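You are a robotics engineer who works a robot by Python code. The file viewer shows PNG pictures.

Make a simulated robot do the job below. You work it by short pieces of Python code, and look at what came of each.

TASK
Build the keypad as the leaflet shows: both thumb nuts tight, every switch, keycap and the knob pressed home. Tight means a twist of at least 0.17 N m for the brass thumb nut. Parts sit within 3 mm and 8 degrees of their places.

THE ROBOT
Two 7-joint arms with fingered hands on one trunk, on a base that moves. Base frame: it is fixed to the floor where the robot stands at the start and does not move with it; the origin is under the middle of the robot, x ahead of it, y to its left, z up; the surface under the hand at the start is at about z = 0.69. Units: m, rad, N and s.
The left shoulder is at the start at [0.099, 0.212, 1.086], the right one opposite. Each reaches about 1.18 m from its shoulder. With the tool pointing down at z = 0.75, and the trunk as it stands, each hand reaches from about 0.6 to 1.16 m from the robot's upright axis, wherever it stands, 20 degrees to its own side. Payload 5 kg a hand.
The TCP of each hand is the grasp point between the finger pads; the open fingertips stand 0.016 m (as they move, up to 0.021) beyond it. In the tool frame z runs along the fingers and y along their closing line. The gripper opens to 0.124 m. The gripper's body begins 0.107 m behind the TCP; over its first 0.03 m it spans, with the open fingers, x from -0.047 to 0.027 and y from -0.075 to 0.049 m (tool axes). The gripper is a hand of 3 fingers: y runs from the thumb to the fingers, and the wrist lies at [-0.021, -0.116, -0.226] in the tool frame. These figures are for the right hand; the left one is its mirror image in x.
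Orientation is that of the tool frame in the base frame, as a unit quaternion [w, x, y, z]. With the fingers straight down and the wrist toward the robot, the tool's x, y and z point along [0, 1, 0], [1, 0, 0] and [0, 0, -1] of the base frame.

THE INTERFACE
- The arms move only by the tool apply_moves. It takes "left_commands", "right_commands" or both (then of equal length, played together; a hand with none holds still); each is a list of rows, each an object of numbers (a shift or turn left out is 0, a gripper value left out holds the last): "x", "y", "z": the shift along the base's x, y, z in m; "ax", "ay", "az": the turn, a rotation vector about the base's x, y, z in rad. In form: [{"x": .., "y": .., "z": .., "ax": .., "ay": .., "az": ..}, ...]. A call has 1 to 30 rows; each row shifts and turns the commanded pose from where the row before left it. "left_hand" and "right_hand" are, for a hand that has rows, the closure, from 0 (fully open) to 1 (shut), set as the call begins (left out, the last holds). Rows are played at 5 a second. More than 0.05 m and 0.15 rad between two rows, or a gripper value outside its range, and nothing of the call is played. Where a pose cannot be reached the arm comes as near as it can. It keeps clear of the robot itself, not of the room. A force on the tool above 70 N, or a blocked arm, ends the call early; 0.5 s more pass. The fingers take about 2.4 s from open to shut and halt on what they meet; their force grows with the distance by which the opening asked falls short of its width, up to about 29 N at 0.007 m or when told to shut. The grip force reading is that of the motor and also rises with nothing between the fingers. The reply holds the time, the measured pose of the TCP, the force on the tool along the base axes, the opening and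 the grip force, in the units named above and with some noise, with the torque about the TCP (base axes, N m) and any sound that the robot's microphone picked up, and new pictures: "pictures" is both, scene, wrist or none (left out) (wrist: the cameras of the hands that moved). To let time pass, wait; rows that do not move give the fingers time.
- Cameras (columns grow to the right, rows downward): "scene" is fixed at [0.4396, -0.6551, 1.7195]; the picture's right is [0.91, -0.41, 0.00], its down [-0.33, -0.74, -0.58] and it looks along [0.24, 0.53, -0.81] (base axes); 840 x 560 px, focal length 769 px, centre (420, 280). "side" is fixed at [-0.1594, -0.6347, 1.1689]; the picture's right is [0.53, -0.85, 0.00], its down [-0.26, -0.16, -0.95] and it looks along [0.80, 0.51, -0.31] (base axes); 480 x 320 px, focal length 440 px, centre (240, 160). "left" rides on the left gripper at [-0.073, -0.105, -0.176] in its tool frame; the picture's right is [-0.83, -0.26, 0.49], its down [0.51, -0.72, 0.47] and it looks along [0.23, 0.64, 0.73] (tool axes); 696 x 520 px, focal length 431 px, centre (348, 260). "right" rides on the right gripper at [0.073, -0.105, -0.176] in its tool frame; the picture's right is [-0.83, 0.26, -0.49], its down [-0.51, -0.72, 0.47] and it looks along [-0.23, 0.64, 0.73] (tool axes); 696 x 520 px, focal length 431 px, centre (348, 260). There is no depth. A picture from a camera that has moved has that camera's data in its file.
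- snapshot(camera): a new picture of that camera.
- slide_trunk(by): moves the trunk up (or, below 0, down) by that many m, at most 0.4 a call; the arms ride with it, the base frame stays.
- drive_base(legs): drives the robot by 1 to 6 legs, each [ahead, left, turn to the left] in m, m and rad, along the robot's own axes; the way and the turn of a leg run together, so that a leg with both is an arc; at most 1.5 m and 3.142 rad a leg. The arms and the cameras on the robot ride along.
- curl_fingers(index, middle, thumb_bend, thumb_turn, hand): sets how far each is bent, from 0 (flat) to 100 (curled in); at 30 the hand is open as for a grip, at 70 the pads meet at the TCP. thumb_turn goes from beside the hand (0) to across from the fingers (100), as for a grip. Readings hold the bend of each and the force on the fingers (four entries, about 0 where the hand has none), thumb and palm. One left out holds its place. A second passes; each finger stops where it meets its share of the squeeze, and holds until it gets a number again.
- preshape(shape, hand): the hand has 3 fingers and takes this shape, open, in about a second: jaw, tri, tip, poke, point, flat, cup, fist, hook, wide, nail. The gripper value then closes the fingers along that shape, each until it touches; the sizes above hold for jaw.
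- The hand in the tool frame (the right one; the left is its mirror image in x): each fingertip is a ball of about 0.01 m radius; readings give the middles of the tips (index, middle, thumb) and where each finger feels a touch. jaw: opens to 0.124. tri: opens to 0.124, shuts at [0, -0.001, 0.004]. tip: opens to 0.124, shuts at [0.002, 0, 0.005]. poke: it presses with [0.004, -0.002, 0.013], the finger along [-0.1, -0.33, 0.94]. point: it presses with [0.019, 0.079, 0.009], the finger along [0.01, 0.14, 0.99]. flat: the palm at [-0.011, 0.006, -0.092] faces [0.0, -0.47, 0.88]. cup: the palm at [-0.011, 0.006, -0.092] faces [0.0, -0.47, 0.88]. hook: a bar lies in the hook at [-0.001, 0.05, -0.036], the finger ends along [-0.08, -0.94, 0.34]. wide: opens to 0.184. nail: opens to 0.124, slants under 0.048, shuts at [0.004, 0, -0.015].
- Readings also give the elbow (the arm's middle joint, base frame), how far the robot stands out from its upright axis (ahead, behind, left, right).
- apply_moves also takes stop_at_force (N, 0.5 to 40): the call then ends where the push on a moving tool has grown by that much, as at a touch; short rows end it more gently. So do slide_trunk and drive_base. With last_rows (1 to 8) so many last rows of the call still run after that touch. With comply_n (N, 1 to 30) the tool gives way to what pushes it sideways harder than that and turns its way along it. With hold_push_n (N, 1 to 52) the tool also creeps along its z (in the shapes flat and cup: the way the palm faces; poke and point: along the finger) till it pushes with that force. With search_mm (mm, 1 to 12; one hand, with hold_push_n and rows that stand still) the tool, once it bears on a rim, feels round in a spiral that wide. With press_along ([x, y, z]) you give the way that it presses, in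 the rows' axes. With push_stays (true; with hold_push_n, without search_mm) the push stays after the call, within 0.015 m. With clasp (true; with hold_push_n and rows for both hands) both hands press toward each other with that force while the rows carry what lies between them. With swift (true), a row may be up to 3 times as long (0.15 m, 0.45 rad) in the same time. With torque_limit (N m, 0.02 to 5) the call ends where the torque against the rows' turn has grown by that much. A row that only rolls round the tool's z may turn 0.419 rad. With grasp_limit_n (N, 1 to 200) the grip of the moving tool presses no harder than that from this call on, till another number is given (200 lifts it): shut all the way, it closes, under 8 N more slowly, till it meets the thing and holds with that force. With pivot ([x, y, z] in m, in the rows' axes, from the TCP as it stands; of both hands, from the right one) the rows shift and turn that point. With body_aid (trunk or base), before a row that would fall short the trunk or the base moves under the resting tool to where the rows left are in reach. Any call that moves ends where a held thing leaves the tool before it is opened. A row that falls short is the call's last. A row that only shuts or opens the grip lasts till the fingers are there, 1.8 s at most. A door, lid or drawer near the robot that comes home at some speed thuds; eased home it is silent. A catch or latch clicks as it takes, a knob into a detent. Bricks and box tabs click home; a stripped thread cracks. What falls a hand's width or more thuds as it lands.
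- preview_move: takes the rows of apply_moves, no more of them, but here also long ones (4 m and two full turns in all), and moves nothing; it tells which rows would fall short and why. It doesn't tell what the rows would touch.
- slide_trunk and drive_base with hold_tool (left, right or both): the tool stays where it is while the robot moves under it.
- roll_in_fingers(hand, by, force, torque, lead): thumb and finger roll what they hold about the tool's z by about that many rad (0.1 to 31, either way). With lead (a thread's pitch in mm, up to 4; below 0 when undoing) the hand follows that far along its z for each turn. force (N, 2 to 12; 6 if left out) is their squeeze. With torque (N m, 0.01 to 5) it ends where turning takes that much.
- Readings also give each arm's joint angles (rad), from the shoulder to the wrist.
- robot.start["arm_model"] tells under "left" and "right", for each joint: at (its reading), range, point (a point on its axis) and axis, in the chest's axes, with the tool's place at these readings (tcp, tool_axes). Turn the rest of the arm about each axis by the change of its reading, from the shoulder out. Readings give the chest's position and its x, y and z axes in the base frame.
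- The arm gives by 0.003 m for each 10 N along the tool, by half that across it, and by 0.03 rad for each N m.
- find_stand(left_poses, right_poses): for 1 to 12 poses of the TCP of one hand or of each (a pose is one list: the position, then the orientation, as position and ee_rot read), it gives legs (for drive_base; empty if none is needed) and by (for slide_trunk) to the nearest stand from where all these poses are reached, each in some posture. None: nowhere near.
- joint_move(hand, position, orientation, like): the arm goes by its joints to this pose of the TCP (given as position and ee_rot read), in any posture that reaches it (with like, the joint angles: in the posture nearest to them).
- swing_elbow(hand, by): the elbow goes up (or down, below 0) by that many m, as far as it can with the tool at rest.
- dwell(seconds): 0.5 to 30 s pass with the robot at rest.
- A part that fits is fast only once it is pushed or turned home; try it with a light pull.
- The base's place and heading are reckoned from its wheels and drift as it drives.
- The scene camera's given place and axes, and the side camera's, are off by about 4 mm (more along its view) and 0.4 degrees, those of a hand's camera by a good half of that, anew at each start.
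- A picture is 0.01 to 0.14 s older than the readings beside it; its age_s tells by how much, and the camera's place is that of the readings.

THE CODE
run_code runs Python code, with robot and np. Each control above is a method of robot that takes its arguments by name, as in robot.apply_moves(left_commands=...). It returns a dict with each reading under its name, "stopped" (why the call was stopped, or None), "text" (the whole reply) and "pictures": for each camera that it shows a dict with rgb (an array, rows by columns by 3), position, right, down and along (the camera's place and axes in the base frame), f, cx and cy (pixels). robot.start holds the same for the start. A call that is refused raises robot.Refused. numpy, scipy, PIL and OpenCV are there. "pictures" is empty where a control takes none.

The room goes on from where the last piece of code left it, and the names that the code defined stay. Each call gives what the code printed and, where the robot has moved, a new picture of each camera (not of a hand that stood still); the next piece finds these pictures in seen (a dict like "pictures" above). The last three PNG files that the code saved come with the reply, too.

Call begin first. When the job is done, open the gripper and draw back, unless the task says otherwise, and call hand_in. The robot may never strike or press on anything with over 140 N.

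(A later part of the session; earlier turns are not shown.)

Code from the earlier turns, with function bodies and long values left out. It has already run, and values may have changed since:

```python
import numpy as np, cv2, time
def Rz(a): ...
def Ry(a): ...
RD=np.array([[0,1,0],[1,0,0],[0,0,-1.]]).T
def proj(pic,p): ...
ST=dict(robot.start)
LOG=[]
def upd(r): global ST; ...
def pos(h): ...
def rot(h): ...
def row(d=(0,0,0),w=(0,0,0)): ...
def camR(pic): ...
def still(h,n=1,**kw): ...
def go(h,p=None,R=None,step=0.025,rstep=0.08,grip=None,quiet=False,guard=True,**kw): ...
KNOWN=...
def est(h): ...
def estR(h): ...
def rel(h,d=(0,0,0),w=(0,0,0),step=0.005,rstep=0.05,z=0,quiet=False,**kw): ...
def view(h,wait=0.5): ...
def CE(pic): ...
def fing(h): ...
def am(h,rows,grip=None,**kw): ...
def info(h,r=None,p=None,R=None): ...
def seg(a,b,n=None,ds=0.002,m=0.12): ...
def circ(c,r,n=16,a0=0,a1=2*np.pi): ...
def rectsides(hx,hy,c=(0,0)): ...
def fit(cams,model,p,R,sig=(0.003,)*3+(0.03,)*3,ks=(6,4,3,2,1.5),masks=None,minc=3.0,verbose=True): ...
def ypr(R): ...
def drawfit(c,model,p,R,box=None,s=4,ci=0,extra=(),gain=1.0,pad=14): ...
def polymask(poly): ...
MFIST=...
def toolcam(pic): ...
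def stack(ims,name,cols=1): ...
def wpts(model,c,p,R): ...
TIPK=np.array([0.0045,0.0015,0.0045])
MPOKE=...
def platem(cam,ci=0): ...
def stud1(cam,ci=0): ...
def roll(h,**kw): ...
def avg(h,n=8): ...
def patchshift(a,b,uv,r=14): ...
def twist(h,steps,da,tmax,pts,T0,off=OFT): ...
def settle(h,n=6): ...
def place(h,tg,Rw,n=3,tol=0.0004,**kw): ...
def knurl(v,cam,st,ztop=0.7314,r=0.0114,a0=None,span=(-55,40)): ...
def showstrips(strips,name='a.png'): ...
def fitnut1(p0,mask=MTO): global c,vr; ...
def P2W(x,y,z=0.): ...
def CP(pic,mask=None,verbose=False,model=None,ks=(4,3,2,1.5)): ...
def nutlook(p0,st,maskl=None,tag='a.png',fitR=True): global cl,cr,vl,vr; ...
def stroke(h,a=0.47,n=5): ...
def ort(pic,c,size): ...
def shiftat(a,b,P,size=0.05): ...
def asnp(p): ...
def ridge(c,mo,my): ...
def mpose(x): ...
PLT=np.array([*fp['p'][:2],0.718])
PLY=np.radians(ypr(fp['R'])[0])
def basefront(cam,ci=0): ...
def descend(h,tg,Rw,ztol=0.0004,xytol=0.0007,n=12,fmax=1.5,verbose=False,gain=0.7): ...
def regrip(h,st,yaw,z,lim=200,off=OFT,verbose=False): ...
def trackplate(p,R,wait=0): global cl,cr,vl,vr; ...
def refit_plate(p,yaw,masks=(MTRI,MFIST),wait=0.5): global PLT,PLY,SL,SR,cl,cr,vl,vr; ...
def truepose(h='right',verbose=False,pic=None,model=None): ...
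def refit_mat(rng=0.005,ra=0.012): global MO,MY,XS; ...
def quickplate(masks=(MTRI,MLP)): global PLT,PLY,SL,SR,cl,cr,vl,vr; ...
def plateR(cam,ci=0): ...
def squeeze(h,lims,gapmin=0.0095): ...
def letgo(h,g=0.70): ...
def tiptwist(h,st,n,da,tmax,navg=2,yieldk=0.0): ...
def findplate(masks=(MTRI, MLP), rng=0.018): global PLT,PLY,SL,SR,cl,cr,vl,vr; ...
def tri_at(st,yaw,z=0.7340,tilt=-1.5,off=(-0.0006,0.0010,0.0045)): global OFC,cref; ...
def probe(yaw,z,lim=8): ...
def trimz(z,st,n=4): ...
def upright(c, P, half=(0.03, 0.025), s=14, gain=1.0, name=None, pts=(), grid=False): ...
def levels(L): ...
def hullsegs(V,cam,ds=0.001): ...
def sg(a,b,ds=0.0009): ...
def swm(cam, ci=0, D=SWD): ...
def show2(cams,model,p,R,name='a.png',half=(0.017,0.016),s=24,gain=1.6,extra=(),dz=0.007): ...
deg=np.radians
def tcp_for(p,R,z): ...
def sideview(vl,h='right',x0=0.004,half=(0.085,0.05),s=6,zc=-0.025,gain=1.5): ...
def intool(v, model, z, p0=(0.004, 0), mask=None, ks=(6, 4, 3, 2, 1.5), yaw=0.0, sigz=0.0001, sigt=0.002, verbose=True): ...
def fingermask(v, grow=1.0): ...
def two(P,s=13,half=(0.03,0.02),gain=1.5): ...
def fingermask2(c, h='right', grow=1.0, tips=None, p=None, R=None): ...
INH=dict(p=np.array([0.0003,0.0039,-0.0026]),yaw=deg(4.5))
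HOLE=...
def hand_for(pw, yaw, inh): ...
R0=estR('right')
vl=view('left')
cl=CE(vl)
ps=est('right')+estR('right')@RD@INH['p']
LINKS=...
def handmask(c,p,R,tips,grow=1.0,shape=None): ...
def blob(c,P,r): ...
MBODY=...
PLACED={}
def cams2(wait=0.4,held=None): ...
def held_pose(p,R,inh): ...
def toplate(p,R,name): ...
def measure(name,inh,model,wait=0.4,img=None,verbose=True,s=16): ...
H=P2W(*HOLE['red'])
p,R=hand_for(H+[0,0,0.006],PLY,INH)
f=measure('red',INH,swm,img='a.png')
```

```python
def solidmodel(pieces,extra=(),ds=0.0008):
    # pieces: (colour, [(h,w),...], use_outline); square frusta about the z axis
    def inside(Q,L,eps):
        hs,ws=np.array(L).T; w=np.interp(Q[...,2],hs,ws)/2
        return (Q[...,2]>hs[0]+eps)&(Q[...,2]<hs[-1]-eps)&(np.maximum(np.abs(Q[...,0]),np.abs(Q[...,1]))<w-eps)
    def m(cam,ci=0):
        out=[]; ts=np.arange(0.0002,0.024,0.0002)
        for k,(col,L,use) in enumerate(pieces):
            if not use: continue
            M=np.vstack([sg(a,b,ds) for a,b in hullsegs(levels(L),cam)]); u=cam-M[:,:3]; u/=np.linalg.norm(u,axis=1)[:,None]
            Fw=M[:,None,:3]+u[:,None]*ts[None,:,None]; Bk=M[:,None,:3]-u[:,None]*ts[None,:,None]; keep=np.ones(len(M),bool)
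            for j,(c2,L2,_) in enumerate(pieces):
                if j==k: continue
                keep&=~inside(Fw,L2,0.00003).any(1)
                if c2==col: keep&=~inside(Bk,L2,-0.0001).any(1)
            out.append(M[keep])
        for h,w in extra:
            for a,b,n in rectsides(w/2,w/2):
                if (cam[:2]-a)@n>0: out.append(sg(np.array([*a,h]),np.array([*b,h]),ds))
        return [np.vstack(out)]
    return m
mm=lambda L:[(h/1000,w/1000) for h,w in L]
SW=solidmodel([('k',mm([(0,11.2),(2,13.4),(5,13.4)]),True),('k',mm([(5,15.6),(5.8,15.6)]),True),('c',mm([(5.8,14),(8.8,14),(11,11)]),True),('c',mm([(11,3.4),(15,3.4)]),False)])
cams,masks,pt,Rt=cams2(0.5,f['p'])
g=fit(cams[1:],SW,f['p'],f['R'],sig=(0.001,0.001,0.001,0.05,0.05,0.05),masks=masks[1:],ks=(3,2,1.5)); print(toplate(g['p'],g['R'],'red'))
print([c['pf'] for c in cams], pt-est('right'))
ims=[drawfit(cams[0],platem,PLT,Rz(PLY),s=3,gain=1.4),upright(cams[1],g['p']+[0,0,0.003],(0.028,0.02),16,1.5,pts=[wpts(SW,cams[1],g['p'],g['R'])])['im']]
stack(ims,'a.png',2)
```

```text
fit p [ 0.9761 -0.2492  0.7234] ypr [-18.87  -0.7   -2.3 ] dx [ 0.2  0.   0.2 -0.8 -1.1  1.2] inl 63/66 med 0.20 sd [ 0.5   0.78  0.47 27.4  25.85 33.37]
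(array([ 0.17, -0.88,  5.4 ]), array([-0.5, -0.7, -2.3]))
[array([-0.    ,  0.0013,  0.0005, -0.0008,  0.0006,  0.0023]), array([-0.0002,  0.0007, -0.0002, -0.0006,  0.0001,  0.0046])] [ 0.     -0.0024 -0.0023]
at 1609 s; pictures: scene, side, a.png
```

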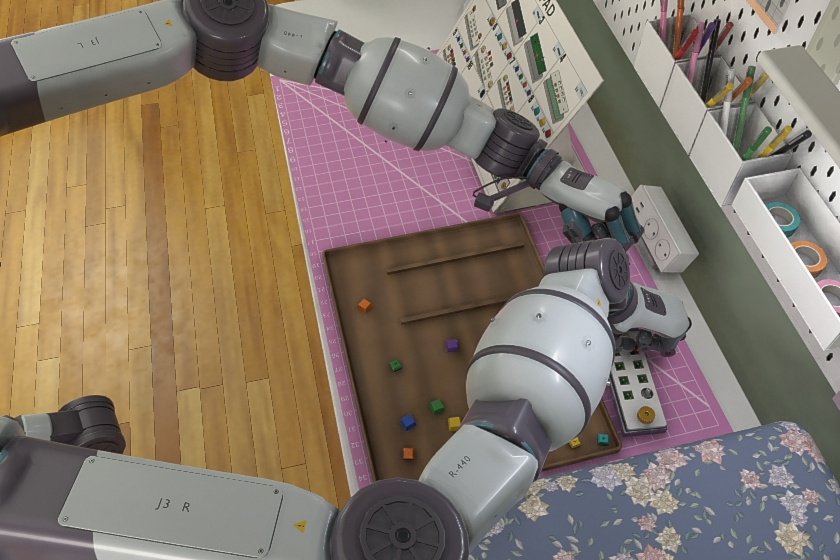

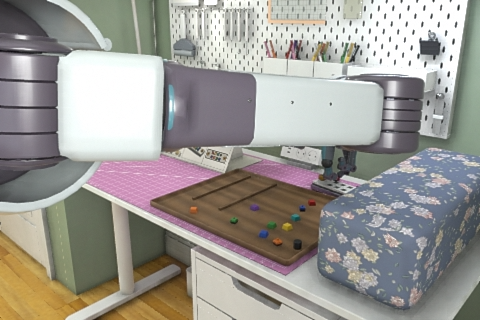

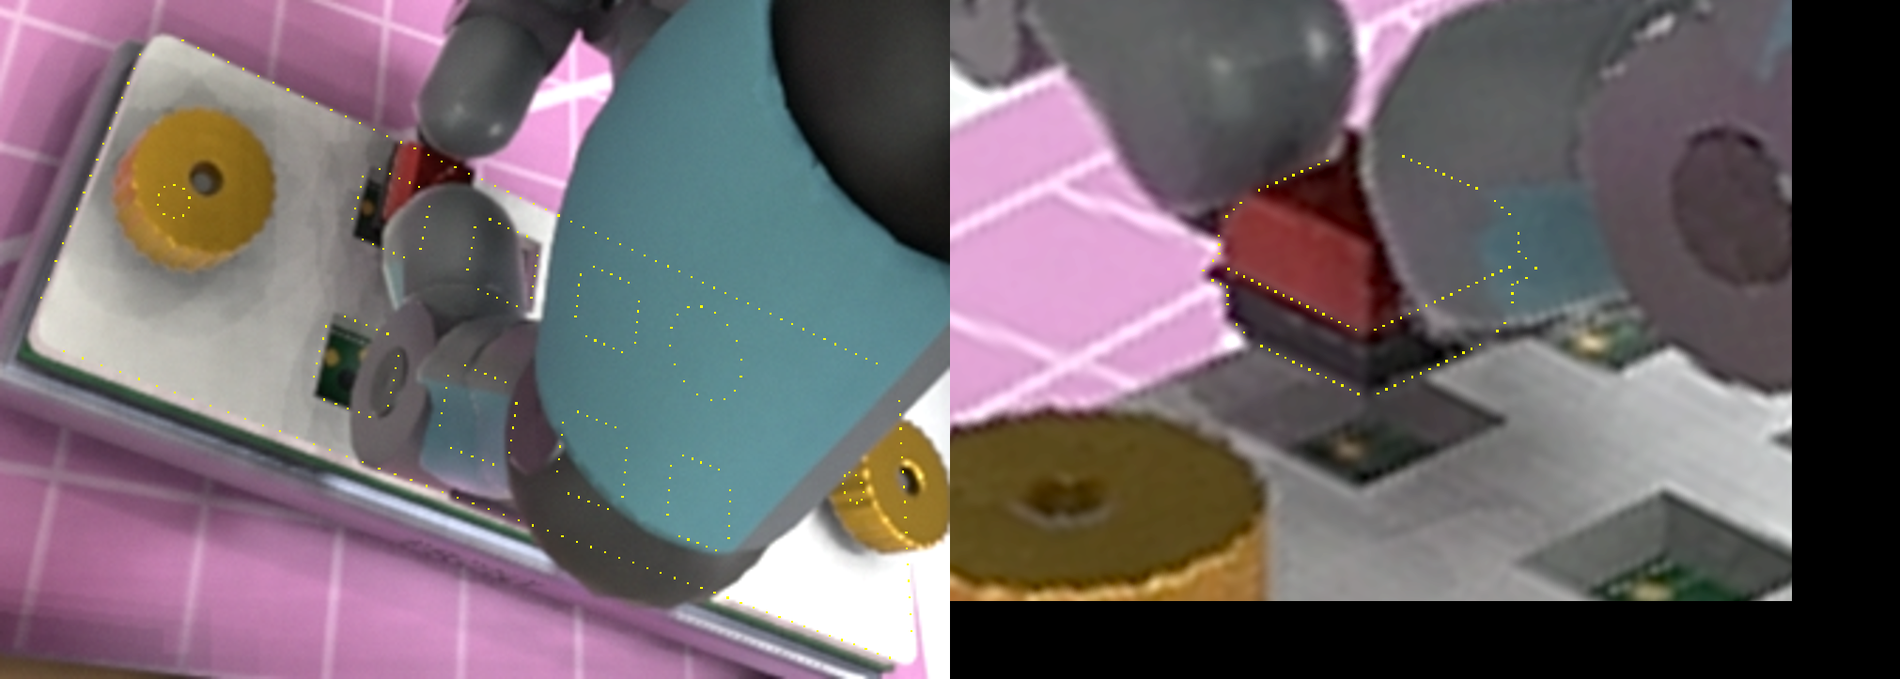

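```python
def keypad(th=0.005,hw=0.007,nuts=((0,0.074),(0,-0.074)),zn=0.0141,rn=0.0113):
    def m(cam,ci=0):
        out=[]
        for a,b,n in rectsides(0.028,0.088):
            t=(b-a)/np.linalg.norm(b-a); a=a+t*0.003; b=b-t*0.003
            z=-th if (cam[:2]-a)@n>0 else 0
            out.append(seg([*a,z],[*b,z],ds=0.002))
        for nme,(x,y) in HOLE.items():
            if nme=='knob': out.append(circ((x,y,0),0.009,20)); continue
            for a,b,n in rectsides(hw,hw,(x,y)): out.append(seg([*a,0],[*b,0],n=7,m=0.15))
        M=np.vstack(out); keep=np.ones(len(M),bool); u=cam-M[:,:3]
        for x,y in nuts:
            for z in np.linspace(0.003,zn,6):
                Q=M[:,:3]+u*((z-M[:,2])/u[:,2])[:,None]; keep&=np.hypot(Q[:,0]-x,Q[:,1]-y)>rn+0.001
        out=[M[keep]]
        for x,y in nuts:
            a=np.arctan2(cam[1]-y,cam[0]-x)
            out.append(circ((x,y,zn),rn,20,a+np.pi/2,a+1.5*np.pi)); out.append(circ((x,y,zn),0.0024,10))
        return out
    return m
KP=keypad()
ims=[]
for c,mk in zip(cams,masks):
    mk=mk|blob(c,g['p']+[0,0,0.006],0.011)
    q=fit([c],KP,PLT,Rz(PLY),sig=(0.002,0.002,0.002,0.004,0.004,0.008),masks=[mk],ks=(3,2,1.5))
    ims.append(drawfit(c,KP,q['p'],q['R'],s=5,gain=1.4))
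ims[0].save('a.png'); ims[1].save('b.png')
```

```text
  fit p [ 0.9513 -0.2787  0.7179] ypr [-18.25  -0.09   0.13] dx [-0.2 -0.6 -0.1  1.6 -2.2  2.1] inl 159/189 med 0.16 sd [0.07 0.11 0.22 2.5  3.07 1.06]
  fit p [ 0.9518 -0.2785  0.7177] ypr [-18.4    0.04  -0.1 ] dx [ 0.2 -0.4 -0.3 -1.4  1.3 -0.6] inl 317/341 med 0.07 sd [0.19 0.49 0.27 1.9  2.14 2.04]
at 1609 s; pictures: a.png, b.png
```

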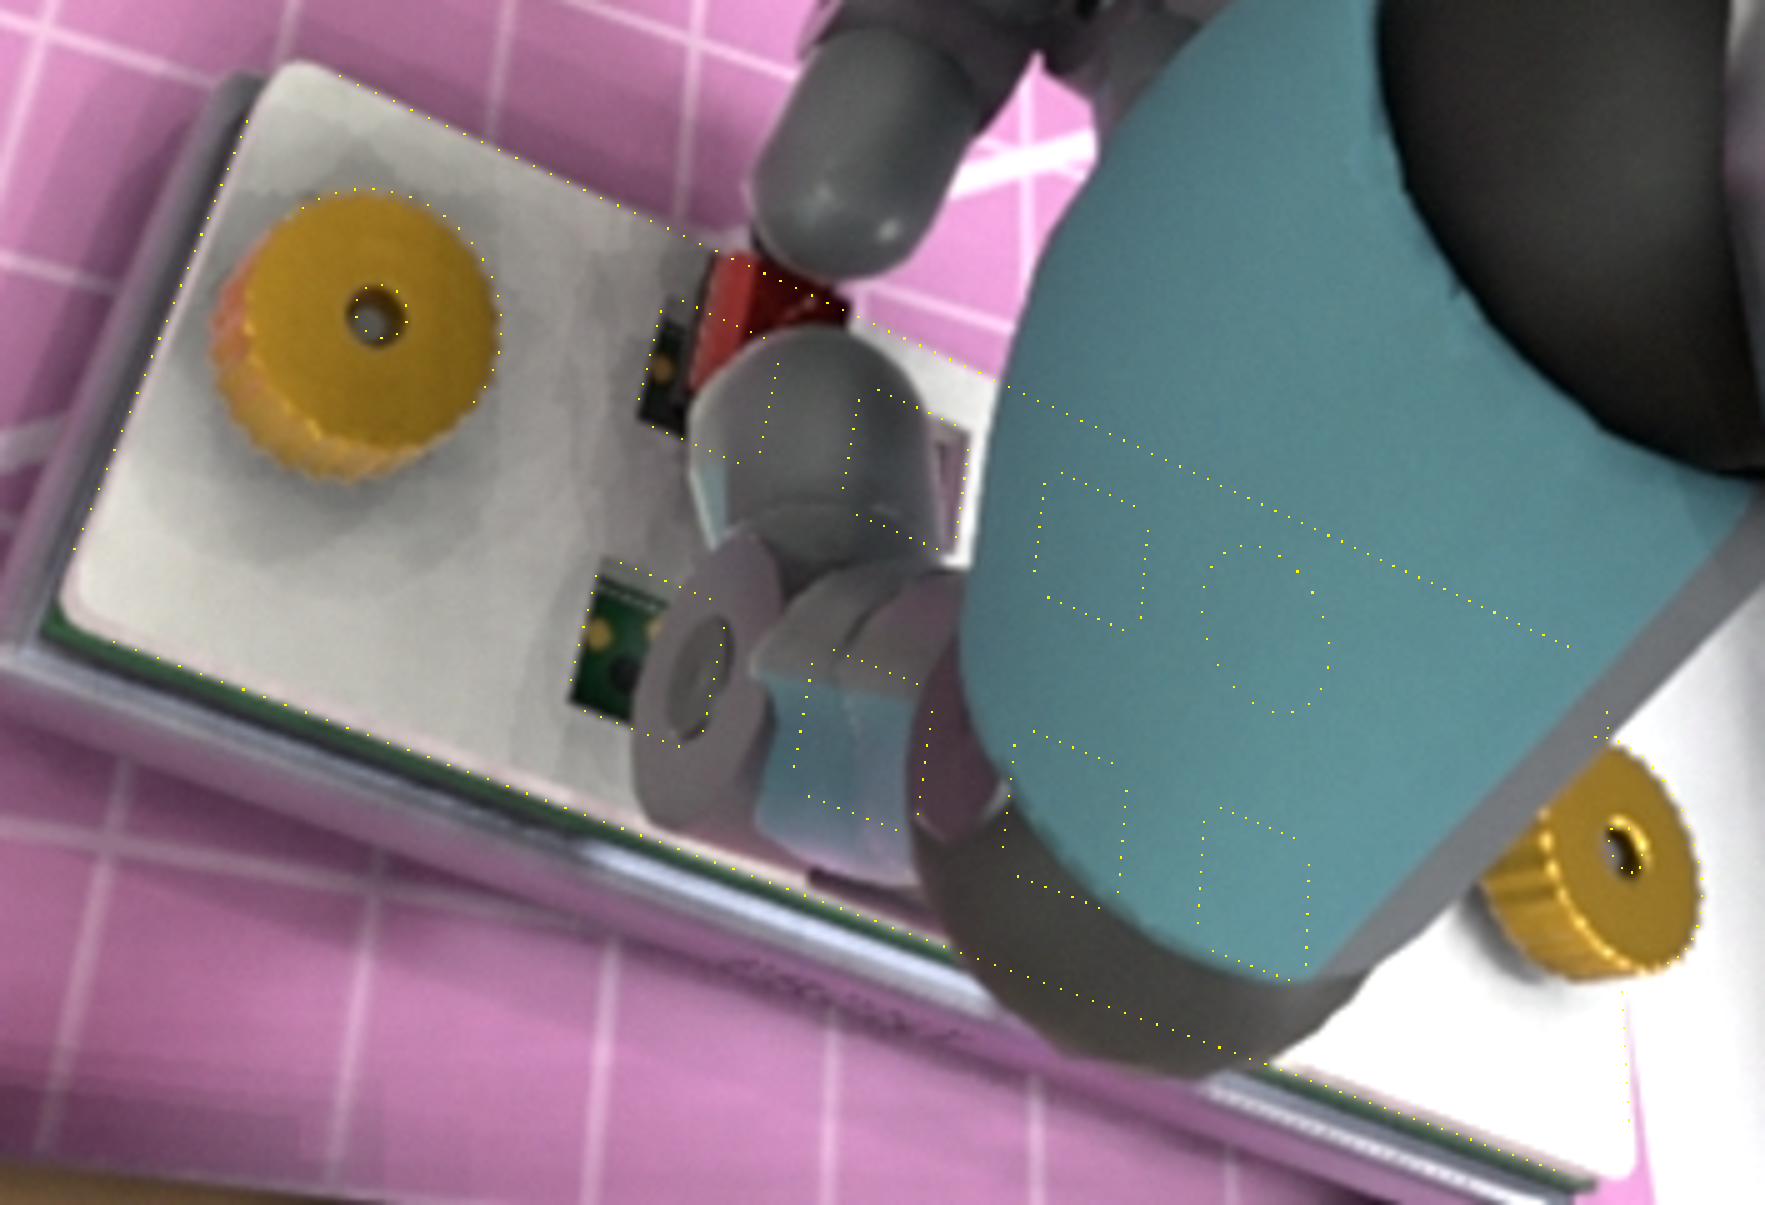

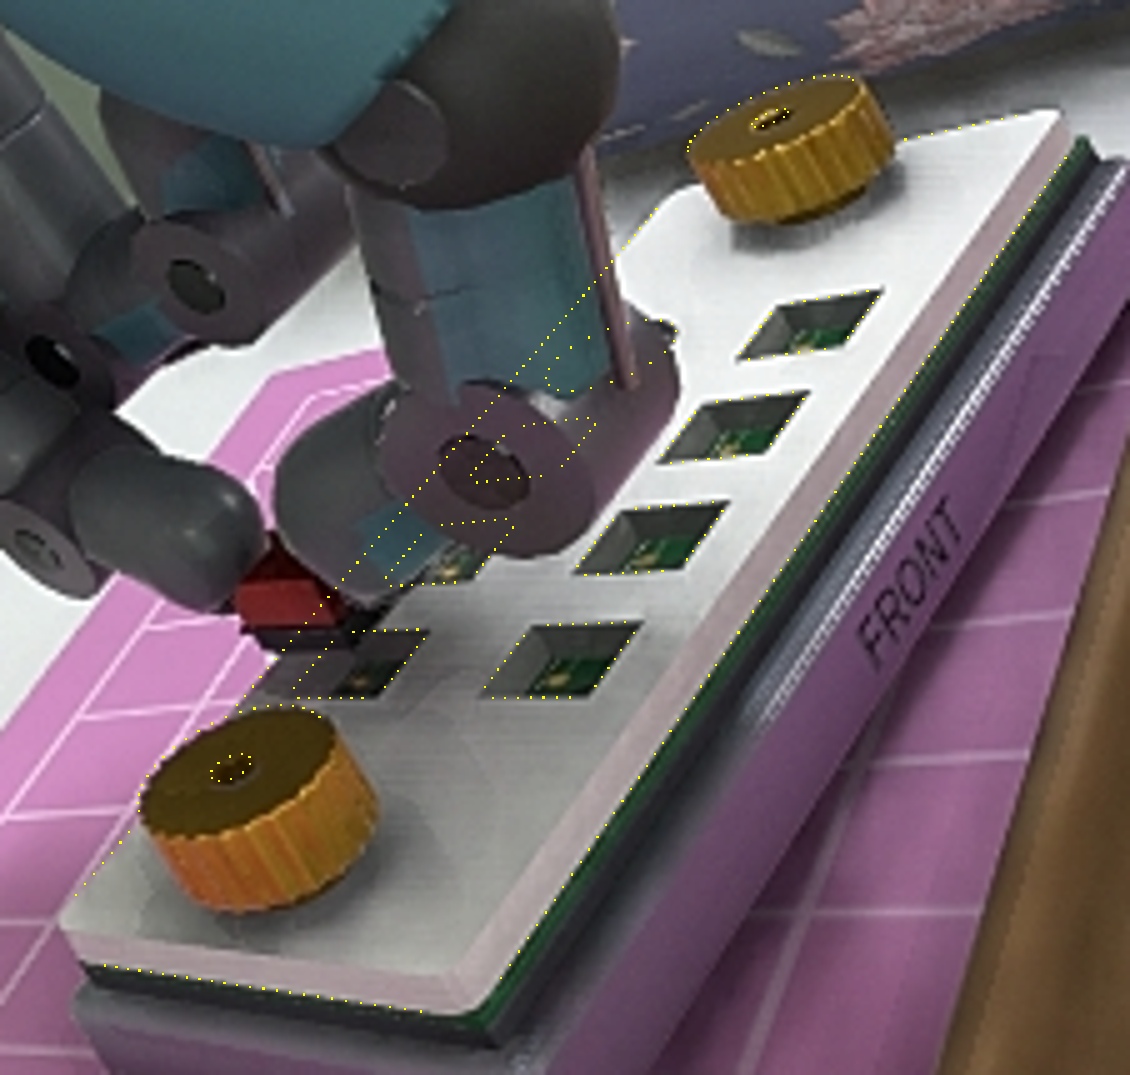

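```python
CP.__defaults__=(None,False,KP,(4,3,2,1.5))
def insert(name,inh,model,zt,zc=0.0012,xytol=0.0005,n=14,fmax=0.9,gain=0.75,img='a.png',dyaw=0.,off=(0,0)):
    # zt: aim for the part's origin over the plate; below zc only if centred
    F0=None
    for i in range(n):
        f=measure(name,inh,model); F=np.array(ST['right_mean force'])
        if F0 is None: F0=F*0
        e=P2W(HOLE[name][0]+off[0],HOLE[name][1]+off[1],zt)-f['p']; z=f['p'][2]-PLT[2]; da=PLY+dyaw-deg(ypr(f['R'])[0])
        Q=f['Rt']@RD.T; inh['p']=0.5*inh['p']+0.5*Q.T@(f['p']-f['pt'])
        if np.linalg.norm(e[:2])>0.006 or f['inl']<0.4*f['n']: print('  lost'); break
        if e[2]>-0.0003 or (F-F0)[2]>fmax or np.linalg.norm((F-F0)[:2])>1.8: break
        d=e*gain; ok=np.linalg.norm(e[:2])<xytol
        d[2]=max(e[2],-0.0015) if (ok or z<zc-0.0015) else -min(0.002,max(0,z-zc)*0.6)
        if np.linalg.norm(e[:2])<0.00025 or z<zc-0.002: d[:2]=0
        w=np.array([0,0,da*0.6 if (abs(da)>0.025 and z>zc) else 0]); d+=np.cross(w,f['pt']-f['p'])
        r=rel('right',d,w,quiet=True)
        ex=[(k,r[k]) for k in r if k not in KNOWN and 'touch' not in k and 'mean' not in k]
        if ex: print('   ',ex)
    if img: show2(f['cams'],model,f['p'],f['R'],name=img,half=(0.028,0.02),s=16,gain=1.5,dz=0.003)
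    return f
f=insert('red',INH,SW,-0.003); fing('right')
```

```text
by hand [ 0.66 -1.15  3.86] [-0.4  0.1 -0.3] | seen [-0.36  0.16  5.85] [ 0.2 -1.5 -0.6] inl 109 128 plate inl [159, 307] F [0.47, 0.46, -0.1]
  by hand [ 1.1  -0.53  3.84] [-0.4  0.1 -0.2] | seen [0.42 0.16 5.04] [ 0.2 -0.4 -1.2] inl 88 118 plate inl [163, 302] F [-0.01, -0.07, -0.18]
  by hand [ 0.78 -0.25  2.06] [-0.4  0.1 -0.3] | seen [0.24 0.15 2.8 ] [-0.1  0.1 -1.2] inl 96 121 plate inl [158, 296] F [0.13, -0.2, -0.25]
  by hand [-0.48 -0.03  1.05] [-0.4  0.1 -0.3] | seen [-0.72  0.14  1.42] [-0.5  0.1 -1.3] inl 96 122 plate inl [151, 278] F [0.02, -0.14, 0.0]
  by hand [0.36 0.   1.26] [-0.4  0.1 -0.3] | seen [0.18 0.08 1.59] [-0.4  0.3 -2.1] inl 107 119 plate inl [146, 282] F [0.12, 0.08, -0.22]
  by hand [-0.74  0.08 -0.75] [-0.4  0.1 -0.3] | seen [-2.    1.55  0.02] [-0.8  0.8 -1.3] inl 98 127 plate inl [158, 288] F [0.72, 0.57, 0.78]
R t=1615.3 p=[ 0.9741 -0.2512  0.7204] est=[ 0.9741 -0.2512  0.7204] F=[0.3, 0.3, 2.6] T=[-0.02, -0.01, 0.01] gap=0.0000 gf=4.0 elz=1.03 STOPPED: stopped in row 1 (right hand): the held thing left the tool; the commanded pose is now the measured one |right_touch: [[0.0061, 0.0021, -0.0068], None, [0.0022, -0.0018, -0.0087]] |stopped in row 1 (right hand): the held thing left the tool; the commanded pose is now the measured one
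    [('stopped in row 1 (right hand)', 'the held thing left the tool; the commanded pose is now the measured one')]
  by hand [-1.16  1.06  1.07] [-0.4  0.1 -0.2] | seen [-2.19  1.45  0.06] [-0.2  0.3 -1.1] inl 92 115 plate inl [163, 297] F [0.95, -0.17, 1.97]
  tips [[0.0057, 0.0087, -0.013], [-0.0133, -0.0049, -0.0654], [0.0026, -0.0096, -0.017]] forces [5.7, 0.0, 0.0, 0.1, 3.0, 0.1] gap 0.0 gf 4.3
at 1616 s; pictures: scene, right, side, a.png
```

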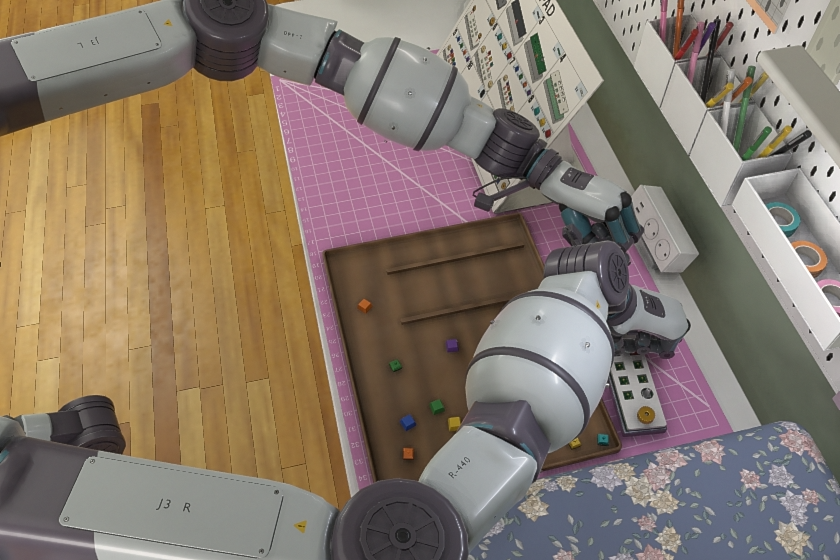

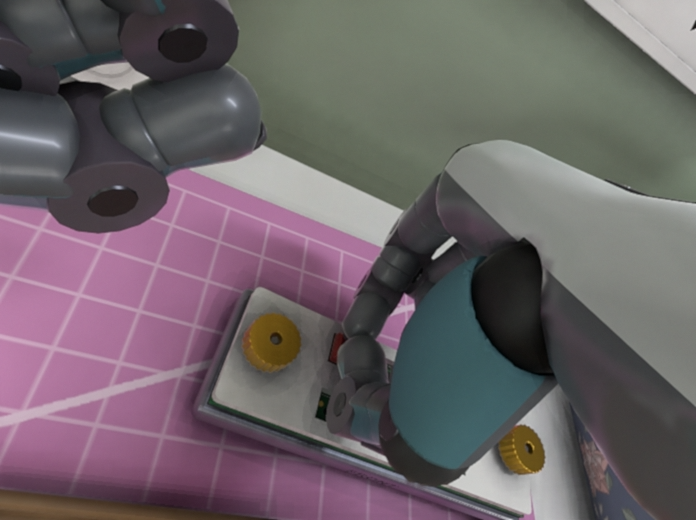

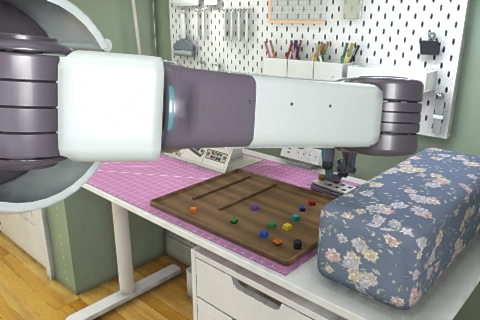

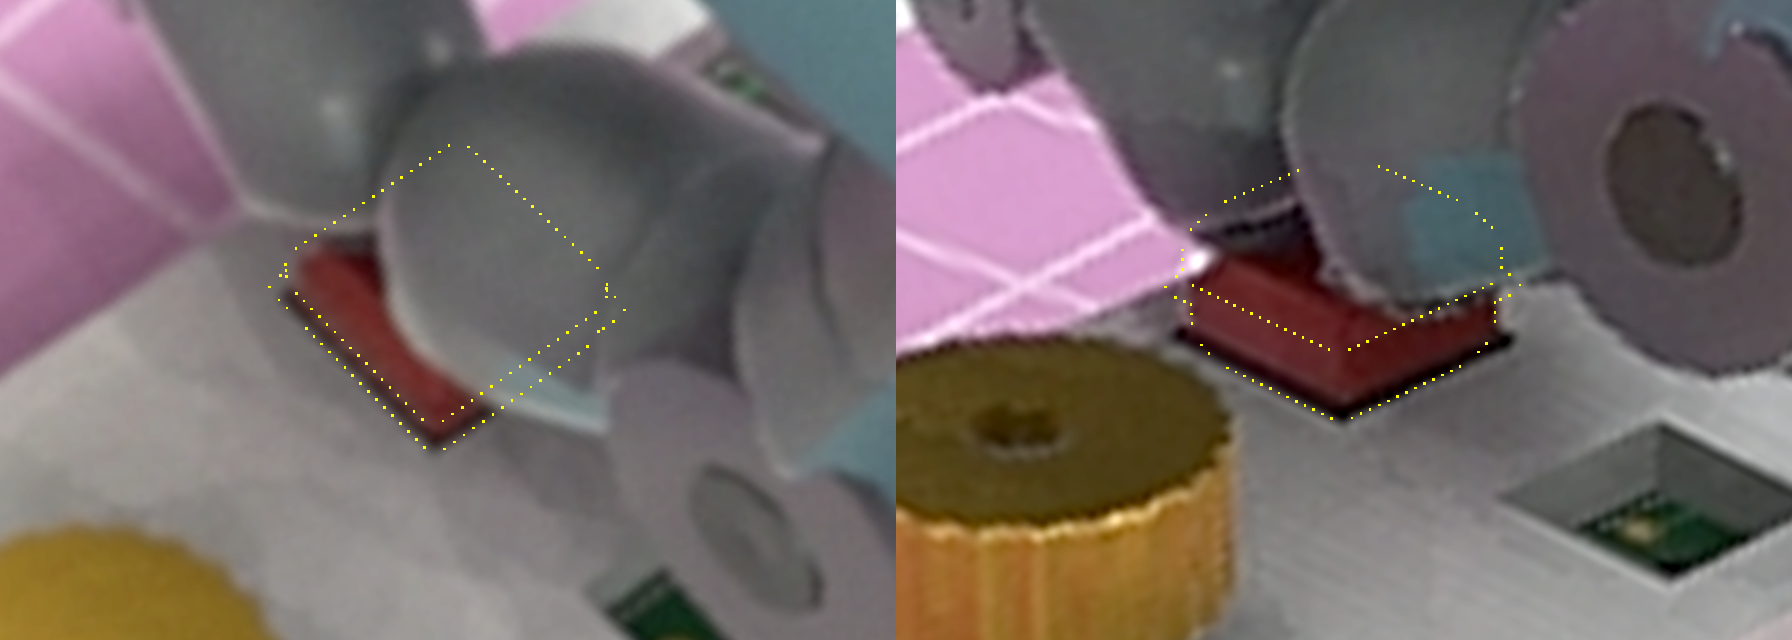

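```python
print(type(LOG),len(LOG))
for r in LOG[-4:]: print((r['text'] if isinstance(r,dict) else str(r))[:260].replace('\n',' | '),'\n')
r=still('right',5,grip=0.8); info('right',r); fing('right')
rel('right',(0,0,0.022),step=0.004)
def seated(name,model,z0,img='a.png',half=(0.022,0.016),s=20,sigt=0.05,wait=0.5,ks=(4,3,2,1.5),yaw=0.):
    P=P2W(*HOLE[name],z0)
    cams,masks,pt,Rt=cams2(wait,P)
    f=fit(cams,model,P,Rz(PLY+yaw),sig=(0.0007,0.0007,0.002,sigt,sigt,0.08),masks=masks,ks=ks,verbose=False)
    print(' ',name,'sits at',*toplate(f['p'],f['R'],name),'inl',f['inl'],f['n'],'plate',[c['inl'] for c in cams],np.round(cams[1]['pf'][:2]*1000,1))
    if img: show2(cams,model,f['p'],f['R'],name=img,half=half,s=s,gain=1.5,dz=0.009)
    f['cams']=cams; f['pt']=pt; f['Rt']=Rt; return f
SWT=solidmodel([('k',mm([(5,15.6),(5.8,15.6)]),True),('c',mm([(5.8,14),(8.8,14),(11,11)]),True),('c',mm([(11,3.4),(15,3.4)]),False)])
f=seated('red',SWT,-0.0045)
```

```text
<class 'list'> 1574
time_s: 1614.2 | left_position: [1.0112, -0.1404, 0.7947] | left_ee_rot: [0.347, 0.901, 0.242, 0.094] | left_wrist_force: [0.5, 0.0, 1.0] | left_ft_torque: [-0.05, -0.02, 0.01] | left_finger_gap: 0.0 | left_grasp_force: 0.0 | left_shape: fist | left_bend: [100.0, 100.0, 85.0, 

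time_s: 1614.7 | left_position: [1.0112, -0.1405, 0.7946] | left_ee_rot: [0.347, 0.901, 0.242, 0.094] | left_wrist_force: [-0.1, -0.1, -0.9] | left_mean force: [0.31, -0.23, 0.46] | left_ft_torque: [-0.01, 0.01, -0.03] | left_finger_gap: 0.0 | left_grasp_force: 0.1 | left_sha 

time_s: 1615.3 | left_position: [1.0112, -0.1405, 0.7946] | left_ee_rot: [0.347, 0.901, 0.242, 0.094] | left_wrist_force: [0.6, -0.3, 0.1] | left_ft_torque: [0.03, 0.01, 0.01] | left_finger_gap: 0.0 | left_grasp_force: 0.0 | left_shape: fist | left_bend: [100.0, 100.0, 85.0,  

time_s: 1615.9 | left_position: [1.0111, -0.1404, 0.7948] | left_ee_rot: [0.347, 0.901, 0.242, 0.094] | left_wrist_force: [-0.6, 0.6, 0.3] | left_mean force: [-0.15, 0.07, -0.55] | left_ft_torque: [-0.02, 0.01, 0.0] | left_finger_gap: 0.0 | left_grasp_force: 0.0 | left_shape: 

R t=1618.0 p=[ 0.9739 -0.2505  0.7192] est=[ 0.974  -0.2509  0.7198] F=[0.9, 0.5, -0.2] T=[-0.03, -0.04, 0.04] gap=0.0259 gf=0.0 elz=1.03 |left_mean force: [0.06, 0.27, 0.02] |right_mean force: [0.28, 0.02, 0.73]
  tips [[0.0036, 0.0238, -0.0148], [-0.0134, -0.004, -0.0564], [0.0024, -0.0235, -0.0161]] forces [0.0, 0.0, 0.1, 0.0, 0.1, 0.1] gap 0.0259 gf 0.0
R t=1619.7 p=[ 0.9736 -0.2513  0.7415] est=[ 0.9739 -0.251   0.7417] F=[-0.9, 0.5, -0.7] T=[0.01, -0.02, 0.01] gap=0.0259 gf=0.0 elz=1.03
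  red sits at [-0.07 -0.29 -4.64] [-0.1  0.1  0. ] inl 177 197 plate [155, 335] [-0.   0.5]
at 1620 s; pictures: scene, right, side, a.png
```

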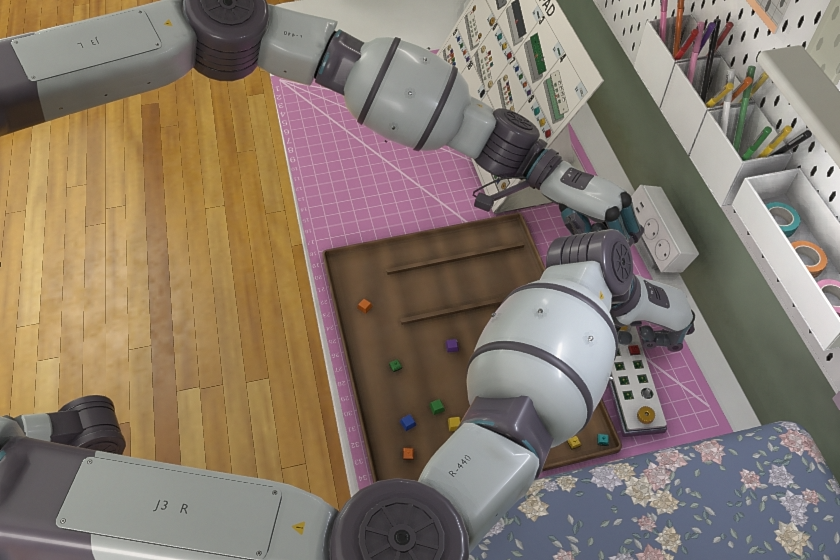

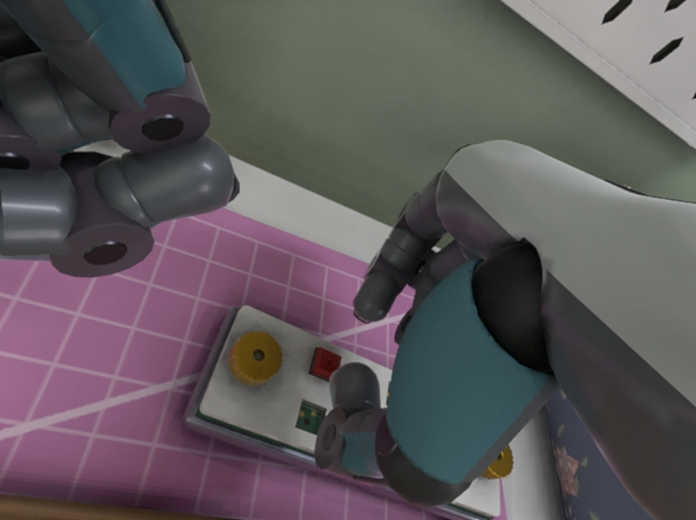

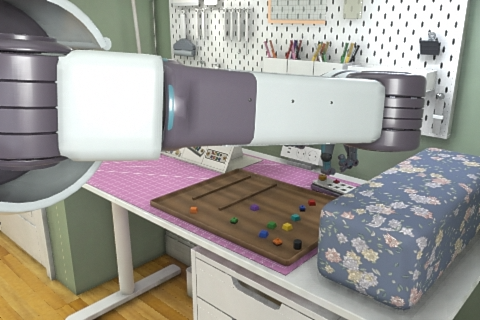

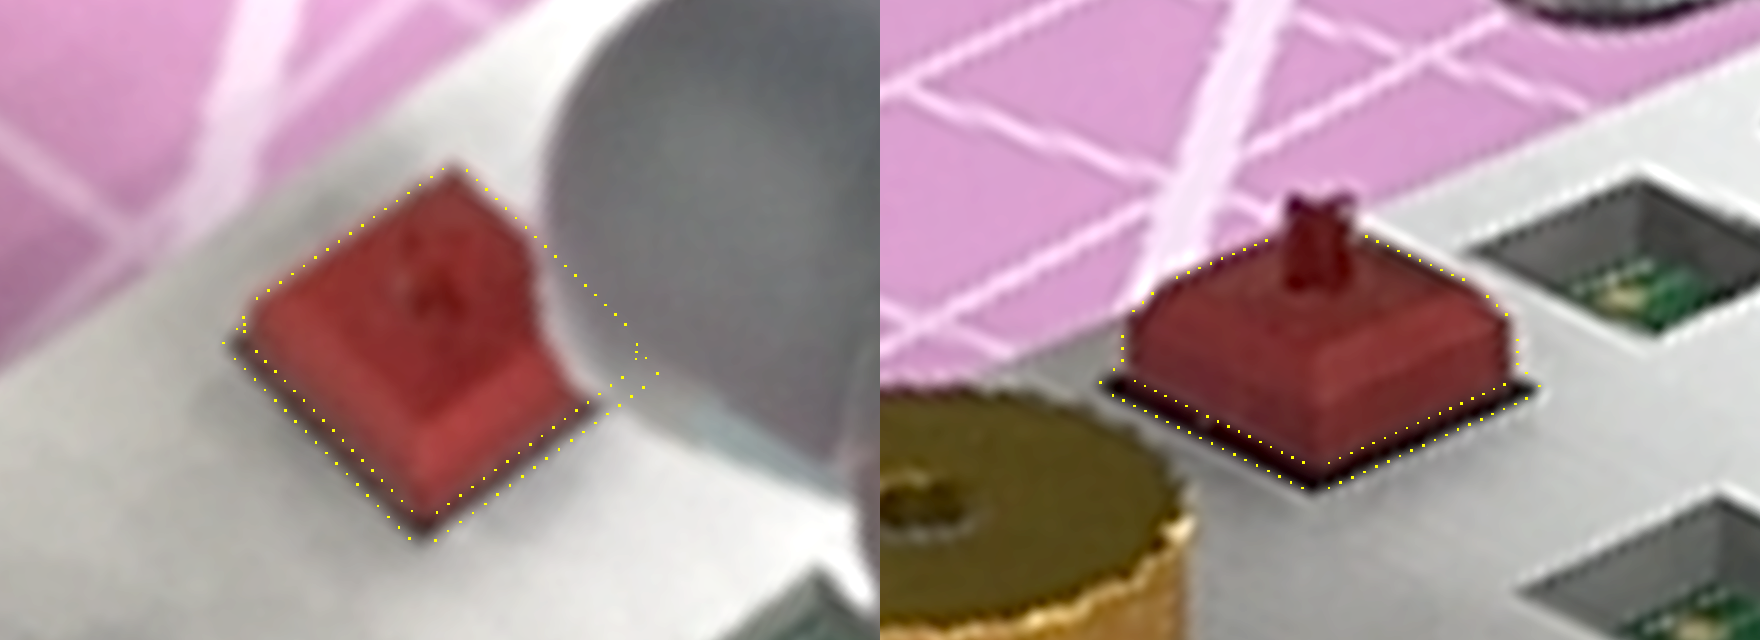

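```python
PLACED['red']=(0.004,0.0115); Z_LOOSE=f['p'][2]-PLT[2]
rel('right',(0,0,0.015),step=0.008,quiet=True)
upd(robot.preshape(shape='poke',hand='right')); still('right',2); fing('right')
RPK=Rz(deg(-15))@Ry(deg(-15))@RD; print(TIPK)
def poke_tcp(P): return np.asarray(P)-RPK@TIPK
go('right',poke_tcp(P2W(*HOLE['red'],0.035)),RPK,step=0.01,rstep=0.05,stop_at_force=2.5)
go('right',poke_tcp(P2W(*HOLE['red'],0.0235)),RPK,step=0.004,stop_at_force=2)
cams,masks,pt,Rt=cams2(0.5,P2W(*HOLE['red']))
b=pt+Rt@TIPK; print('ball',toplate(b,Rz(PLY),'red'),[c['inl'] for c in cams])
def ballpts(c,b,r=0.0087):
    a=b-c['position']; a/=np.linalg.norm(a); u=np.cross(a,[0,0,1.]); u/=np.linalg.norm(u); v=np.cross(a,u); t=np.linspace(0,2*np.pi,50)[:,None]
    return b+r*(np.cos(t)*u+np.sin(t)*v)
stack([upright(c,P2W(*HOLE['red'],0.014),(0.025,0.022),17,1.5,pts=[ballpts(c,b)])['im'] for c in cams],'a.png',2)
```

```text
tips [[0.0042, 0.0021, 0.0041], [-0.013, -0.0045, -0.0574], [0.0078, -0.0051, -0.0492]] forces [0.0, 0.0, 0.0, 0.0, 0.0, 0.1] gap 0.0003 gf 0.1
[0.0045 0.0015 0.0045]
R t=1624.7 p=[ 0.9732 -0.2524  0.7585] est=[ 0.9727 -0.2521  0.7574] F=[-1.1, -0.1, -0.1] T=[-0.04, 0.03, 0.01] gap=0.0003 gf=0.1 elz=1.03 eR=[0.0, 0.001, -0.001]
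R t=1625.7 p=[ 0.9709 -0.2512  0.7454] est=[ 0.9721 -0.2518  0.7454] F=[-0.3, 1.2, -0.2] T=[-0.01, 0.02, 0.02] gap=0.0003 gf=0.1 elz=1.02 eR=[0.003, 0.004, 0.0]
ball (array([ 1.22, -0.69, 21.79]), array([0., 0., 0.])) [193, 391]
at 1626 s; pictures: scene, right, side, a.png
```

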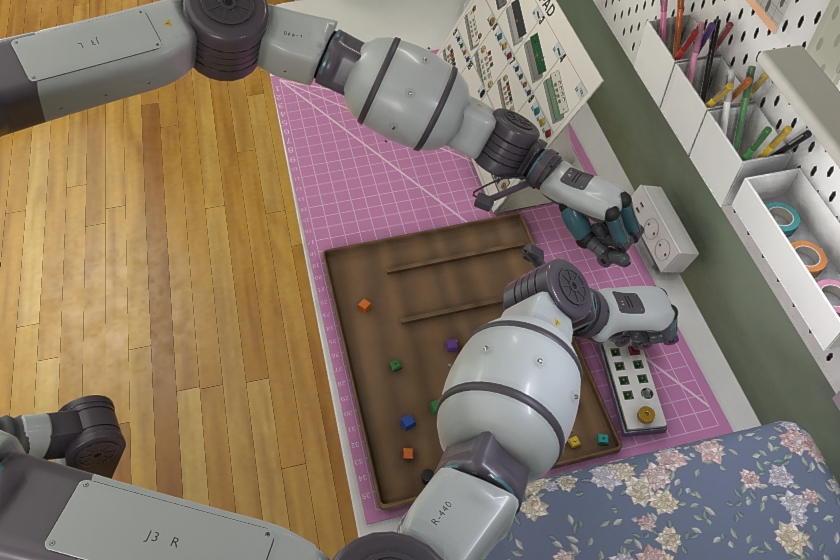

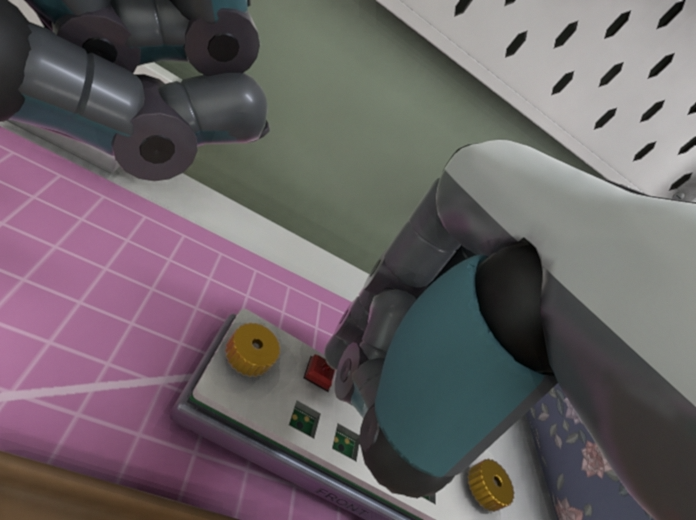

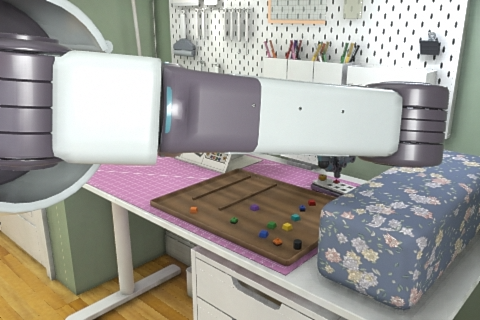

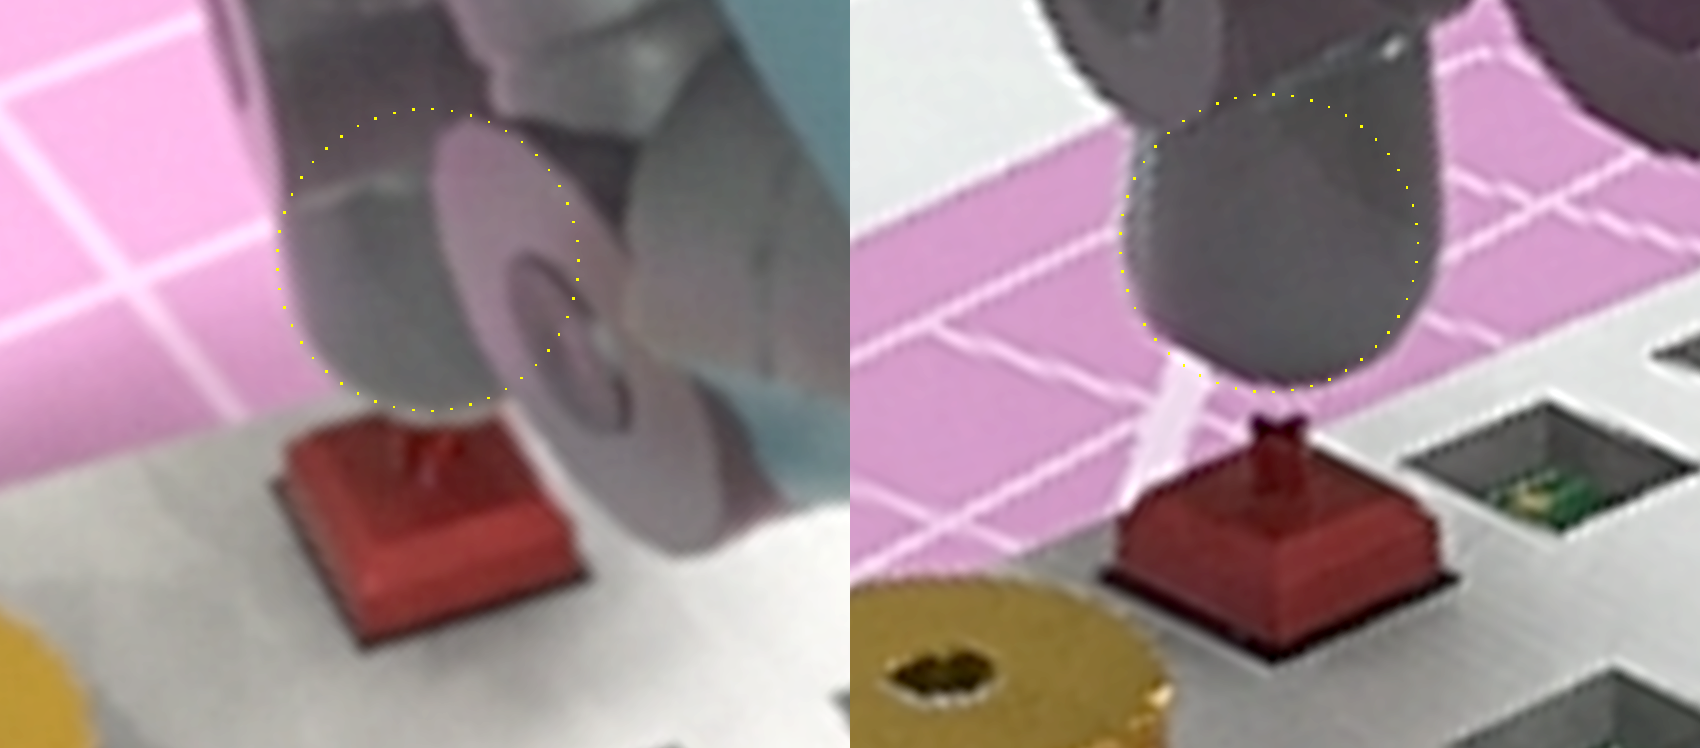

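```python
def extras(r): return [(k,r[k]) for k in r if k not in KNOWN and 'touch' not in k and 'mean' not in k]
def press(name,model,z0,Fmax=16,dz=0.001,n=24,stop_on_sound=True,track=True,zmax=0.016):
    r=still('right',3); F0=np.array(ST['right_mean force']); F=np.zeros(3); z=z0; log=[]; zs=est('right')[2]; snd=None
    for i in range(n):
        lat=F[:2]*0.0003*(np.abs(F[:2])>0.8)
        r=am('right',[row((*np.clip(lat,-0.001,0.001),-dz)),row(),row(),row()])
        F=np.array(ST.get('right_mean force',ST['right_wrist_force']))-F0; s=''
        if track:
            vl=view('left',0); c0=CE(vl); b=est('right')+estR('right')@TIPK
            hm=MFIST|blob(c0,b,0.0105)|blob(c0,b+[0,0,0.012],0.014); m=hm|blob(c0,P2W(*HOLE[name],0.004),0.012)
            for nn,(h,rr) in PLACED.items(): m|=blob(c0,P2W(*HOLE[nn],h),rr)
            c=CP(vl,mask=m); f=fit([c],model,P2W(*HOLE[name],z),Rz(PLY),sig=(0.00015,0.00015,0.002,0.02,0.02,0.02),masks=[hm],ks=(3,2,1.5),verbose=False)
            z=f['p'][2]-PLT[2]; s='part z %.2f inl %d/%d plate %s'%(z*1000,f['inl'],f['n'],np.round(c['pf']*1000,1)); log.append((c,f))
        print('  %.1f'%((est('right')[2]-zs)*1000),'F',np.round(F,1),s,extras(r))
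        if extras(r): snd=extras(r)
        if F[2]>Fmax or r['stopped'] or np.linalg.norm(F[:2])>4 or (snd and stop_on_sound) or zs-est('right')[2]>zmax: break
    return log,F,snd
log,F,snd=press('red',SWT,Z_LOOSE)
c,f=log[-1]
im1=upright(c,P2W(*HOLE['red'],0.008),(0.022,0.018),20,1.5,pts=[wpts(SWT,c,f['p'],f['R'])])['im']; fing('right')
rel('right',(0,0,0.014),step=0.002)
f=seated('red',SWT,f['p'][2]-PLT[2],img=None); c=f['cams'][1]
stack([im1,upright(c,P2W(*HOLE['red'],0.008),(0.022,0.018),20,1.5)['im']],'a.png',2)
```

```text
-1.2 F [-0.3 -0.1 -0.1] part z -4.53 inl 104/104 plate [-0.1  0.6 -0.3 -1.4  0.6  3.8] []
  -2.5 F [ 0.1 -0.  -0.4] part z -4.54 inl 104/104 plate [-0.1  0.6 -0.3 -1.3  0.7  3.9] []
  -3.5 F [-0.1  0.  -0.3] part z -4.51 inl 104/105 plate [-0.1  0.6 -0.2 -1.5  0.7  4. ] []
  -4.6 F [-0.6  0.2  0.9] part z -4.52 inl 100/100 plate [-0.1  0.6 -0.2 -1.1  0.7  4.2] []
  -5.6 F [-0.1  0.2  1.3] part z -4.55 inl 97/98 plate [-0.1  0.6 -0.3 -1.4  0.6  3.9] []
  -6.6 F [-0.3  0.3  3. ] part z -4.60 inl 95/95 plate [-0.1  0.6 -0.2 -1.2  0.7  4.5] [('heard', 'snap')]
  tips [[0.0042, 0.0021, 0.0041], [-0.013, -0.0045, -0.0574], [0.0093, -0.004, -0.0504]] forces [3.4, 0.0, 0.1, 0.0, 0.1, 0.0] gap 0.0003 gf 0.1
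R t=1634.3 p=[ 0.9729 -0.2521  0.7522] est=[ 0.9721 -0.2516  0.7528] F=[-0.6, -0.1, 0.3] T=[0.01, -0.01, 0.0] gap=0.0003 gf=0.1 elz=1.03
  red sits at [ 0.1  -0.09 -4.58] [-0.1 -0.4 -0.3] inl 193 211 plate [207, 390] [-0.1  0.6]
at 1635 s; pictures: scene, right, side, a.png
```

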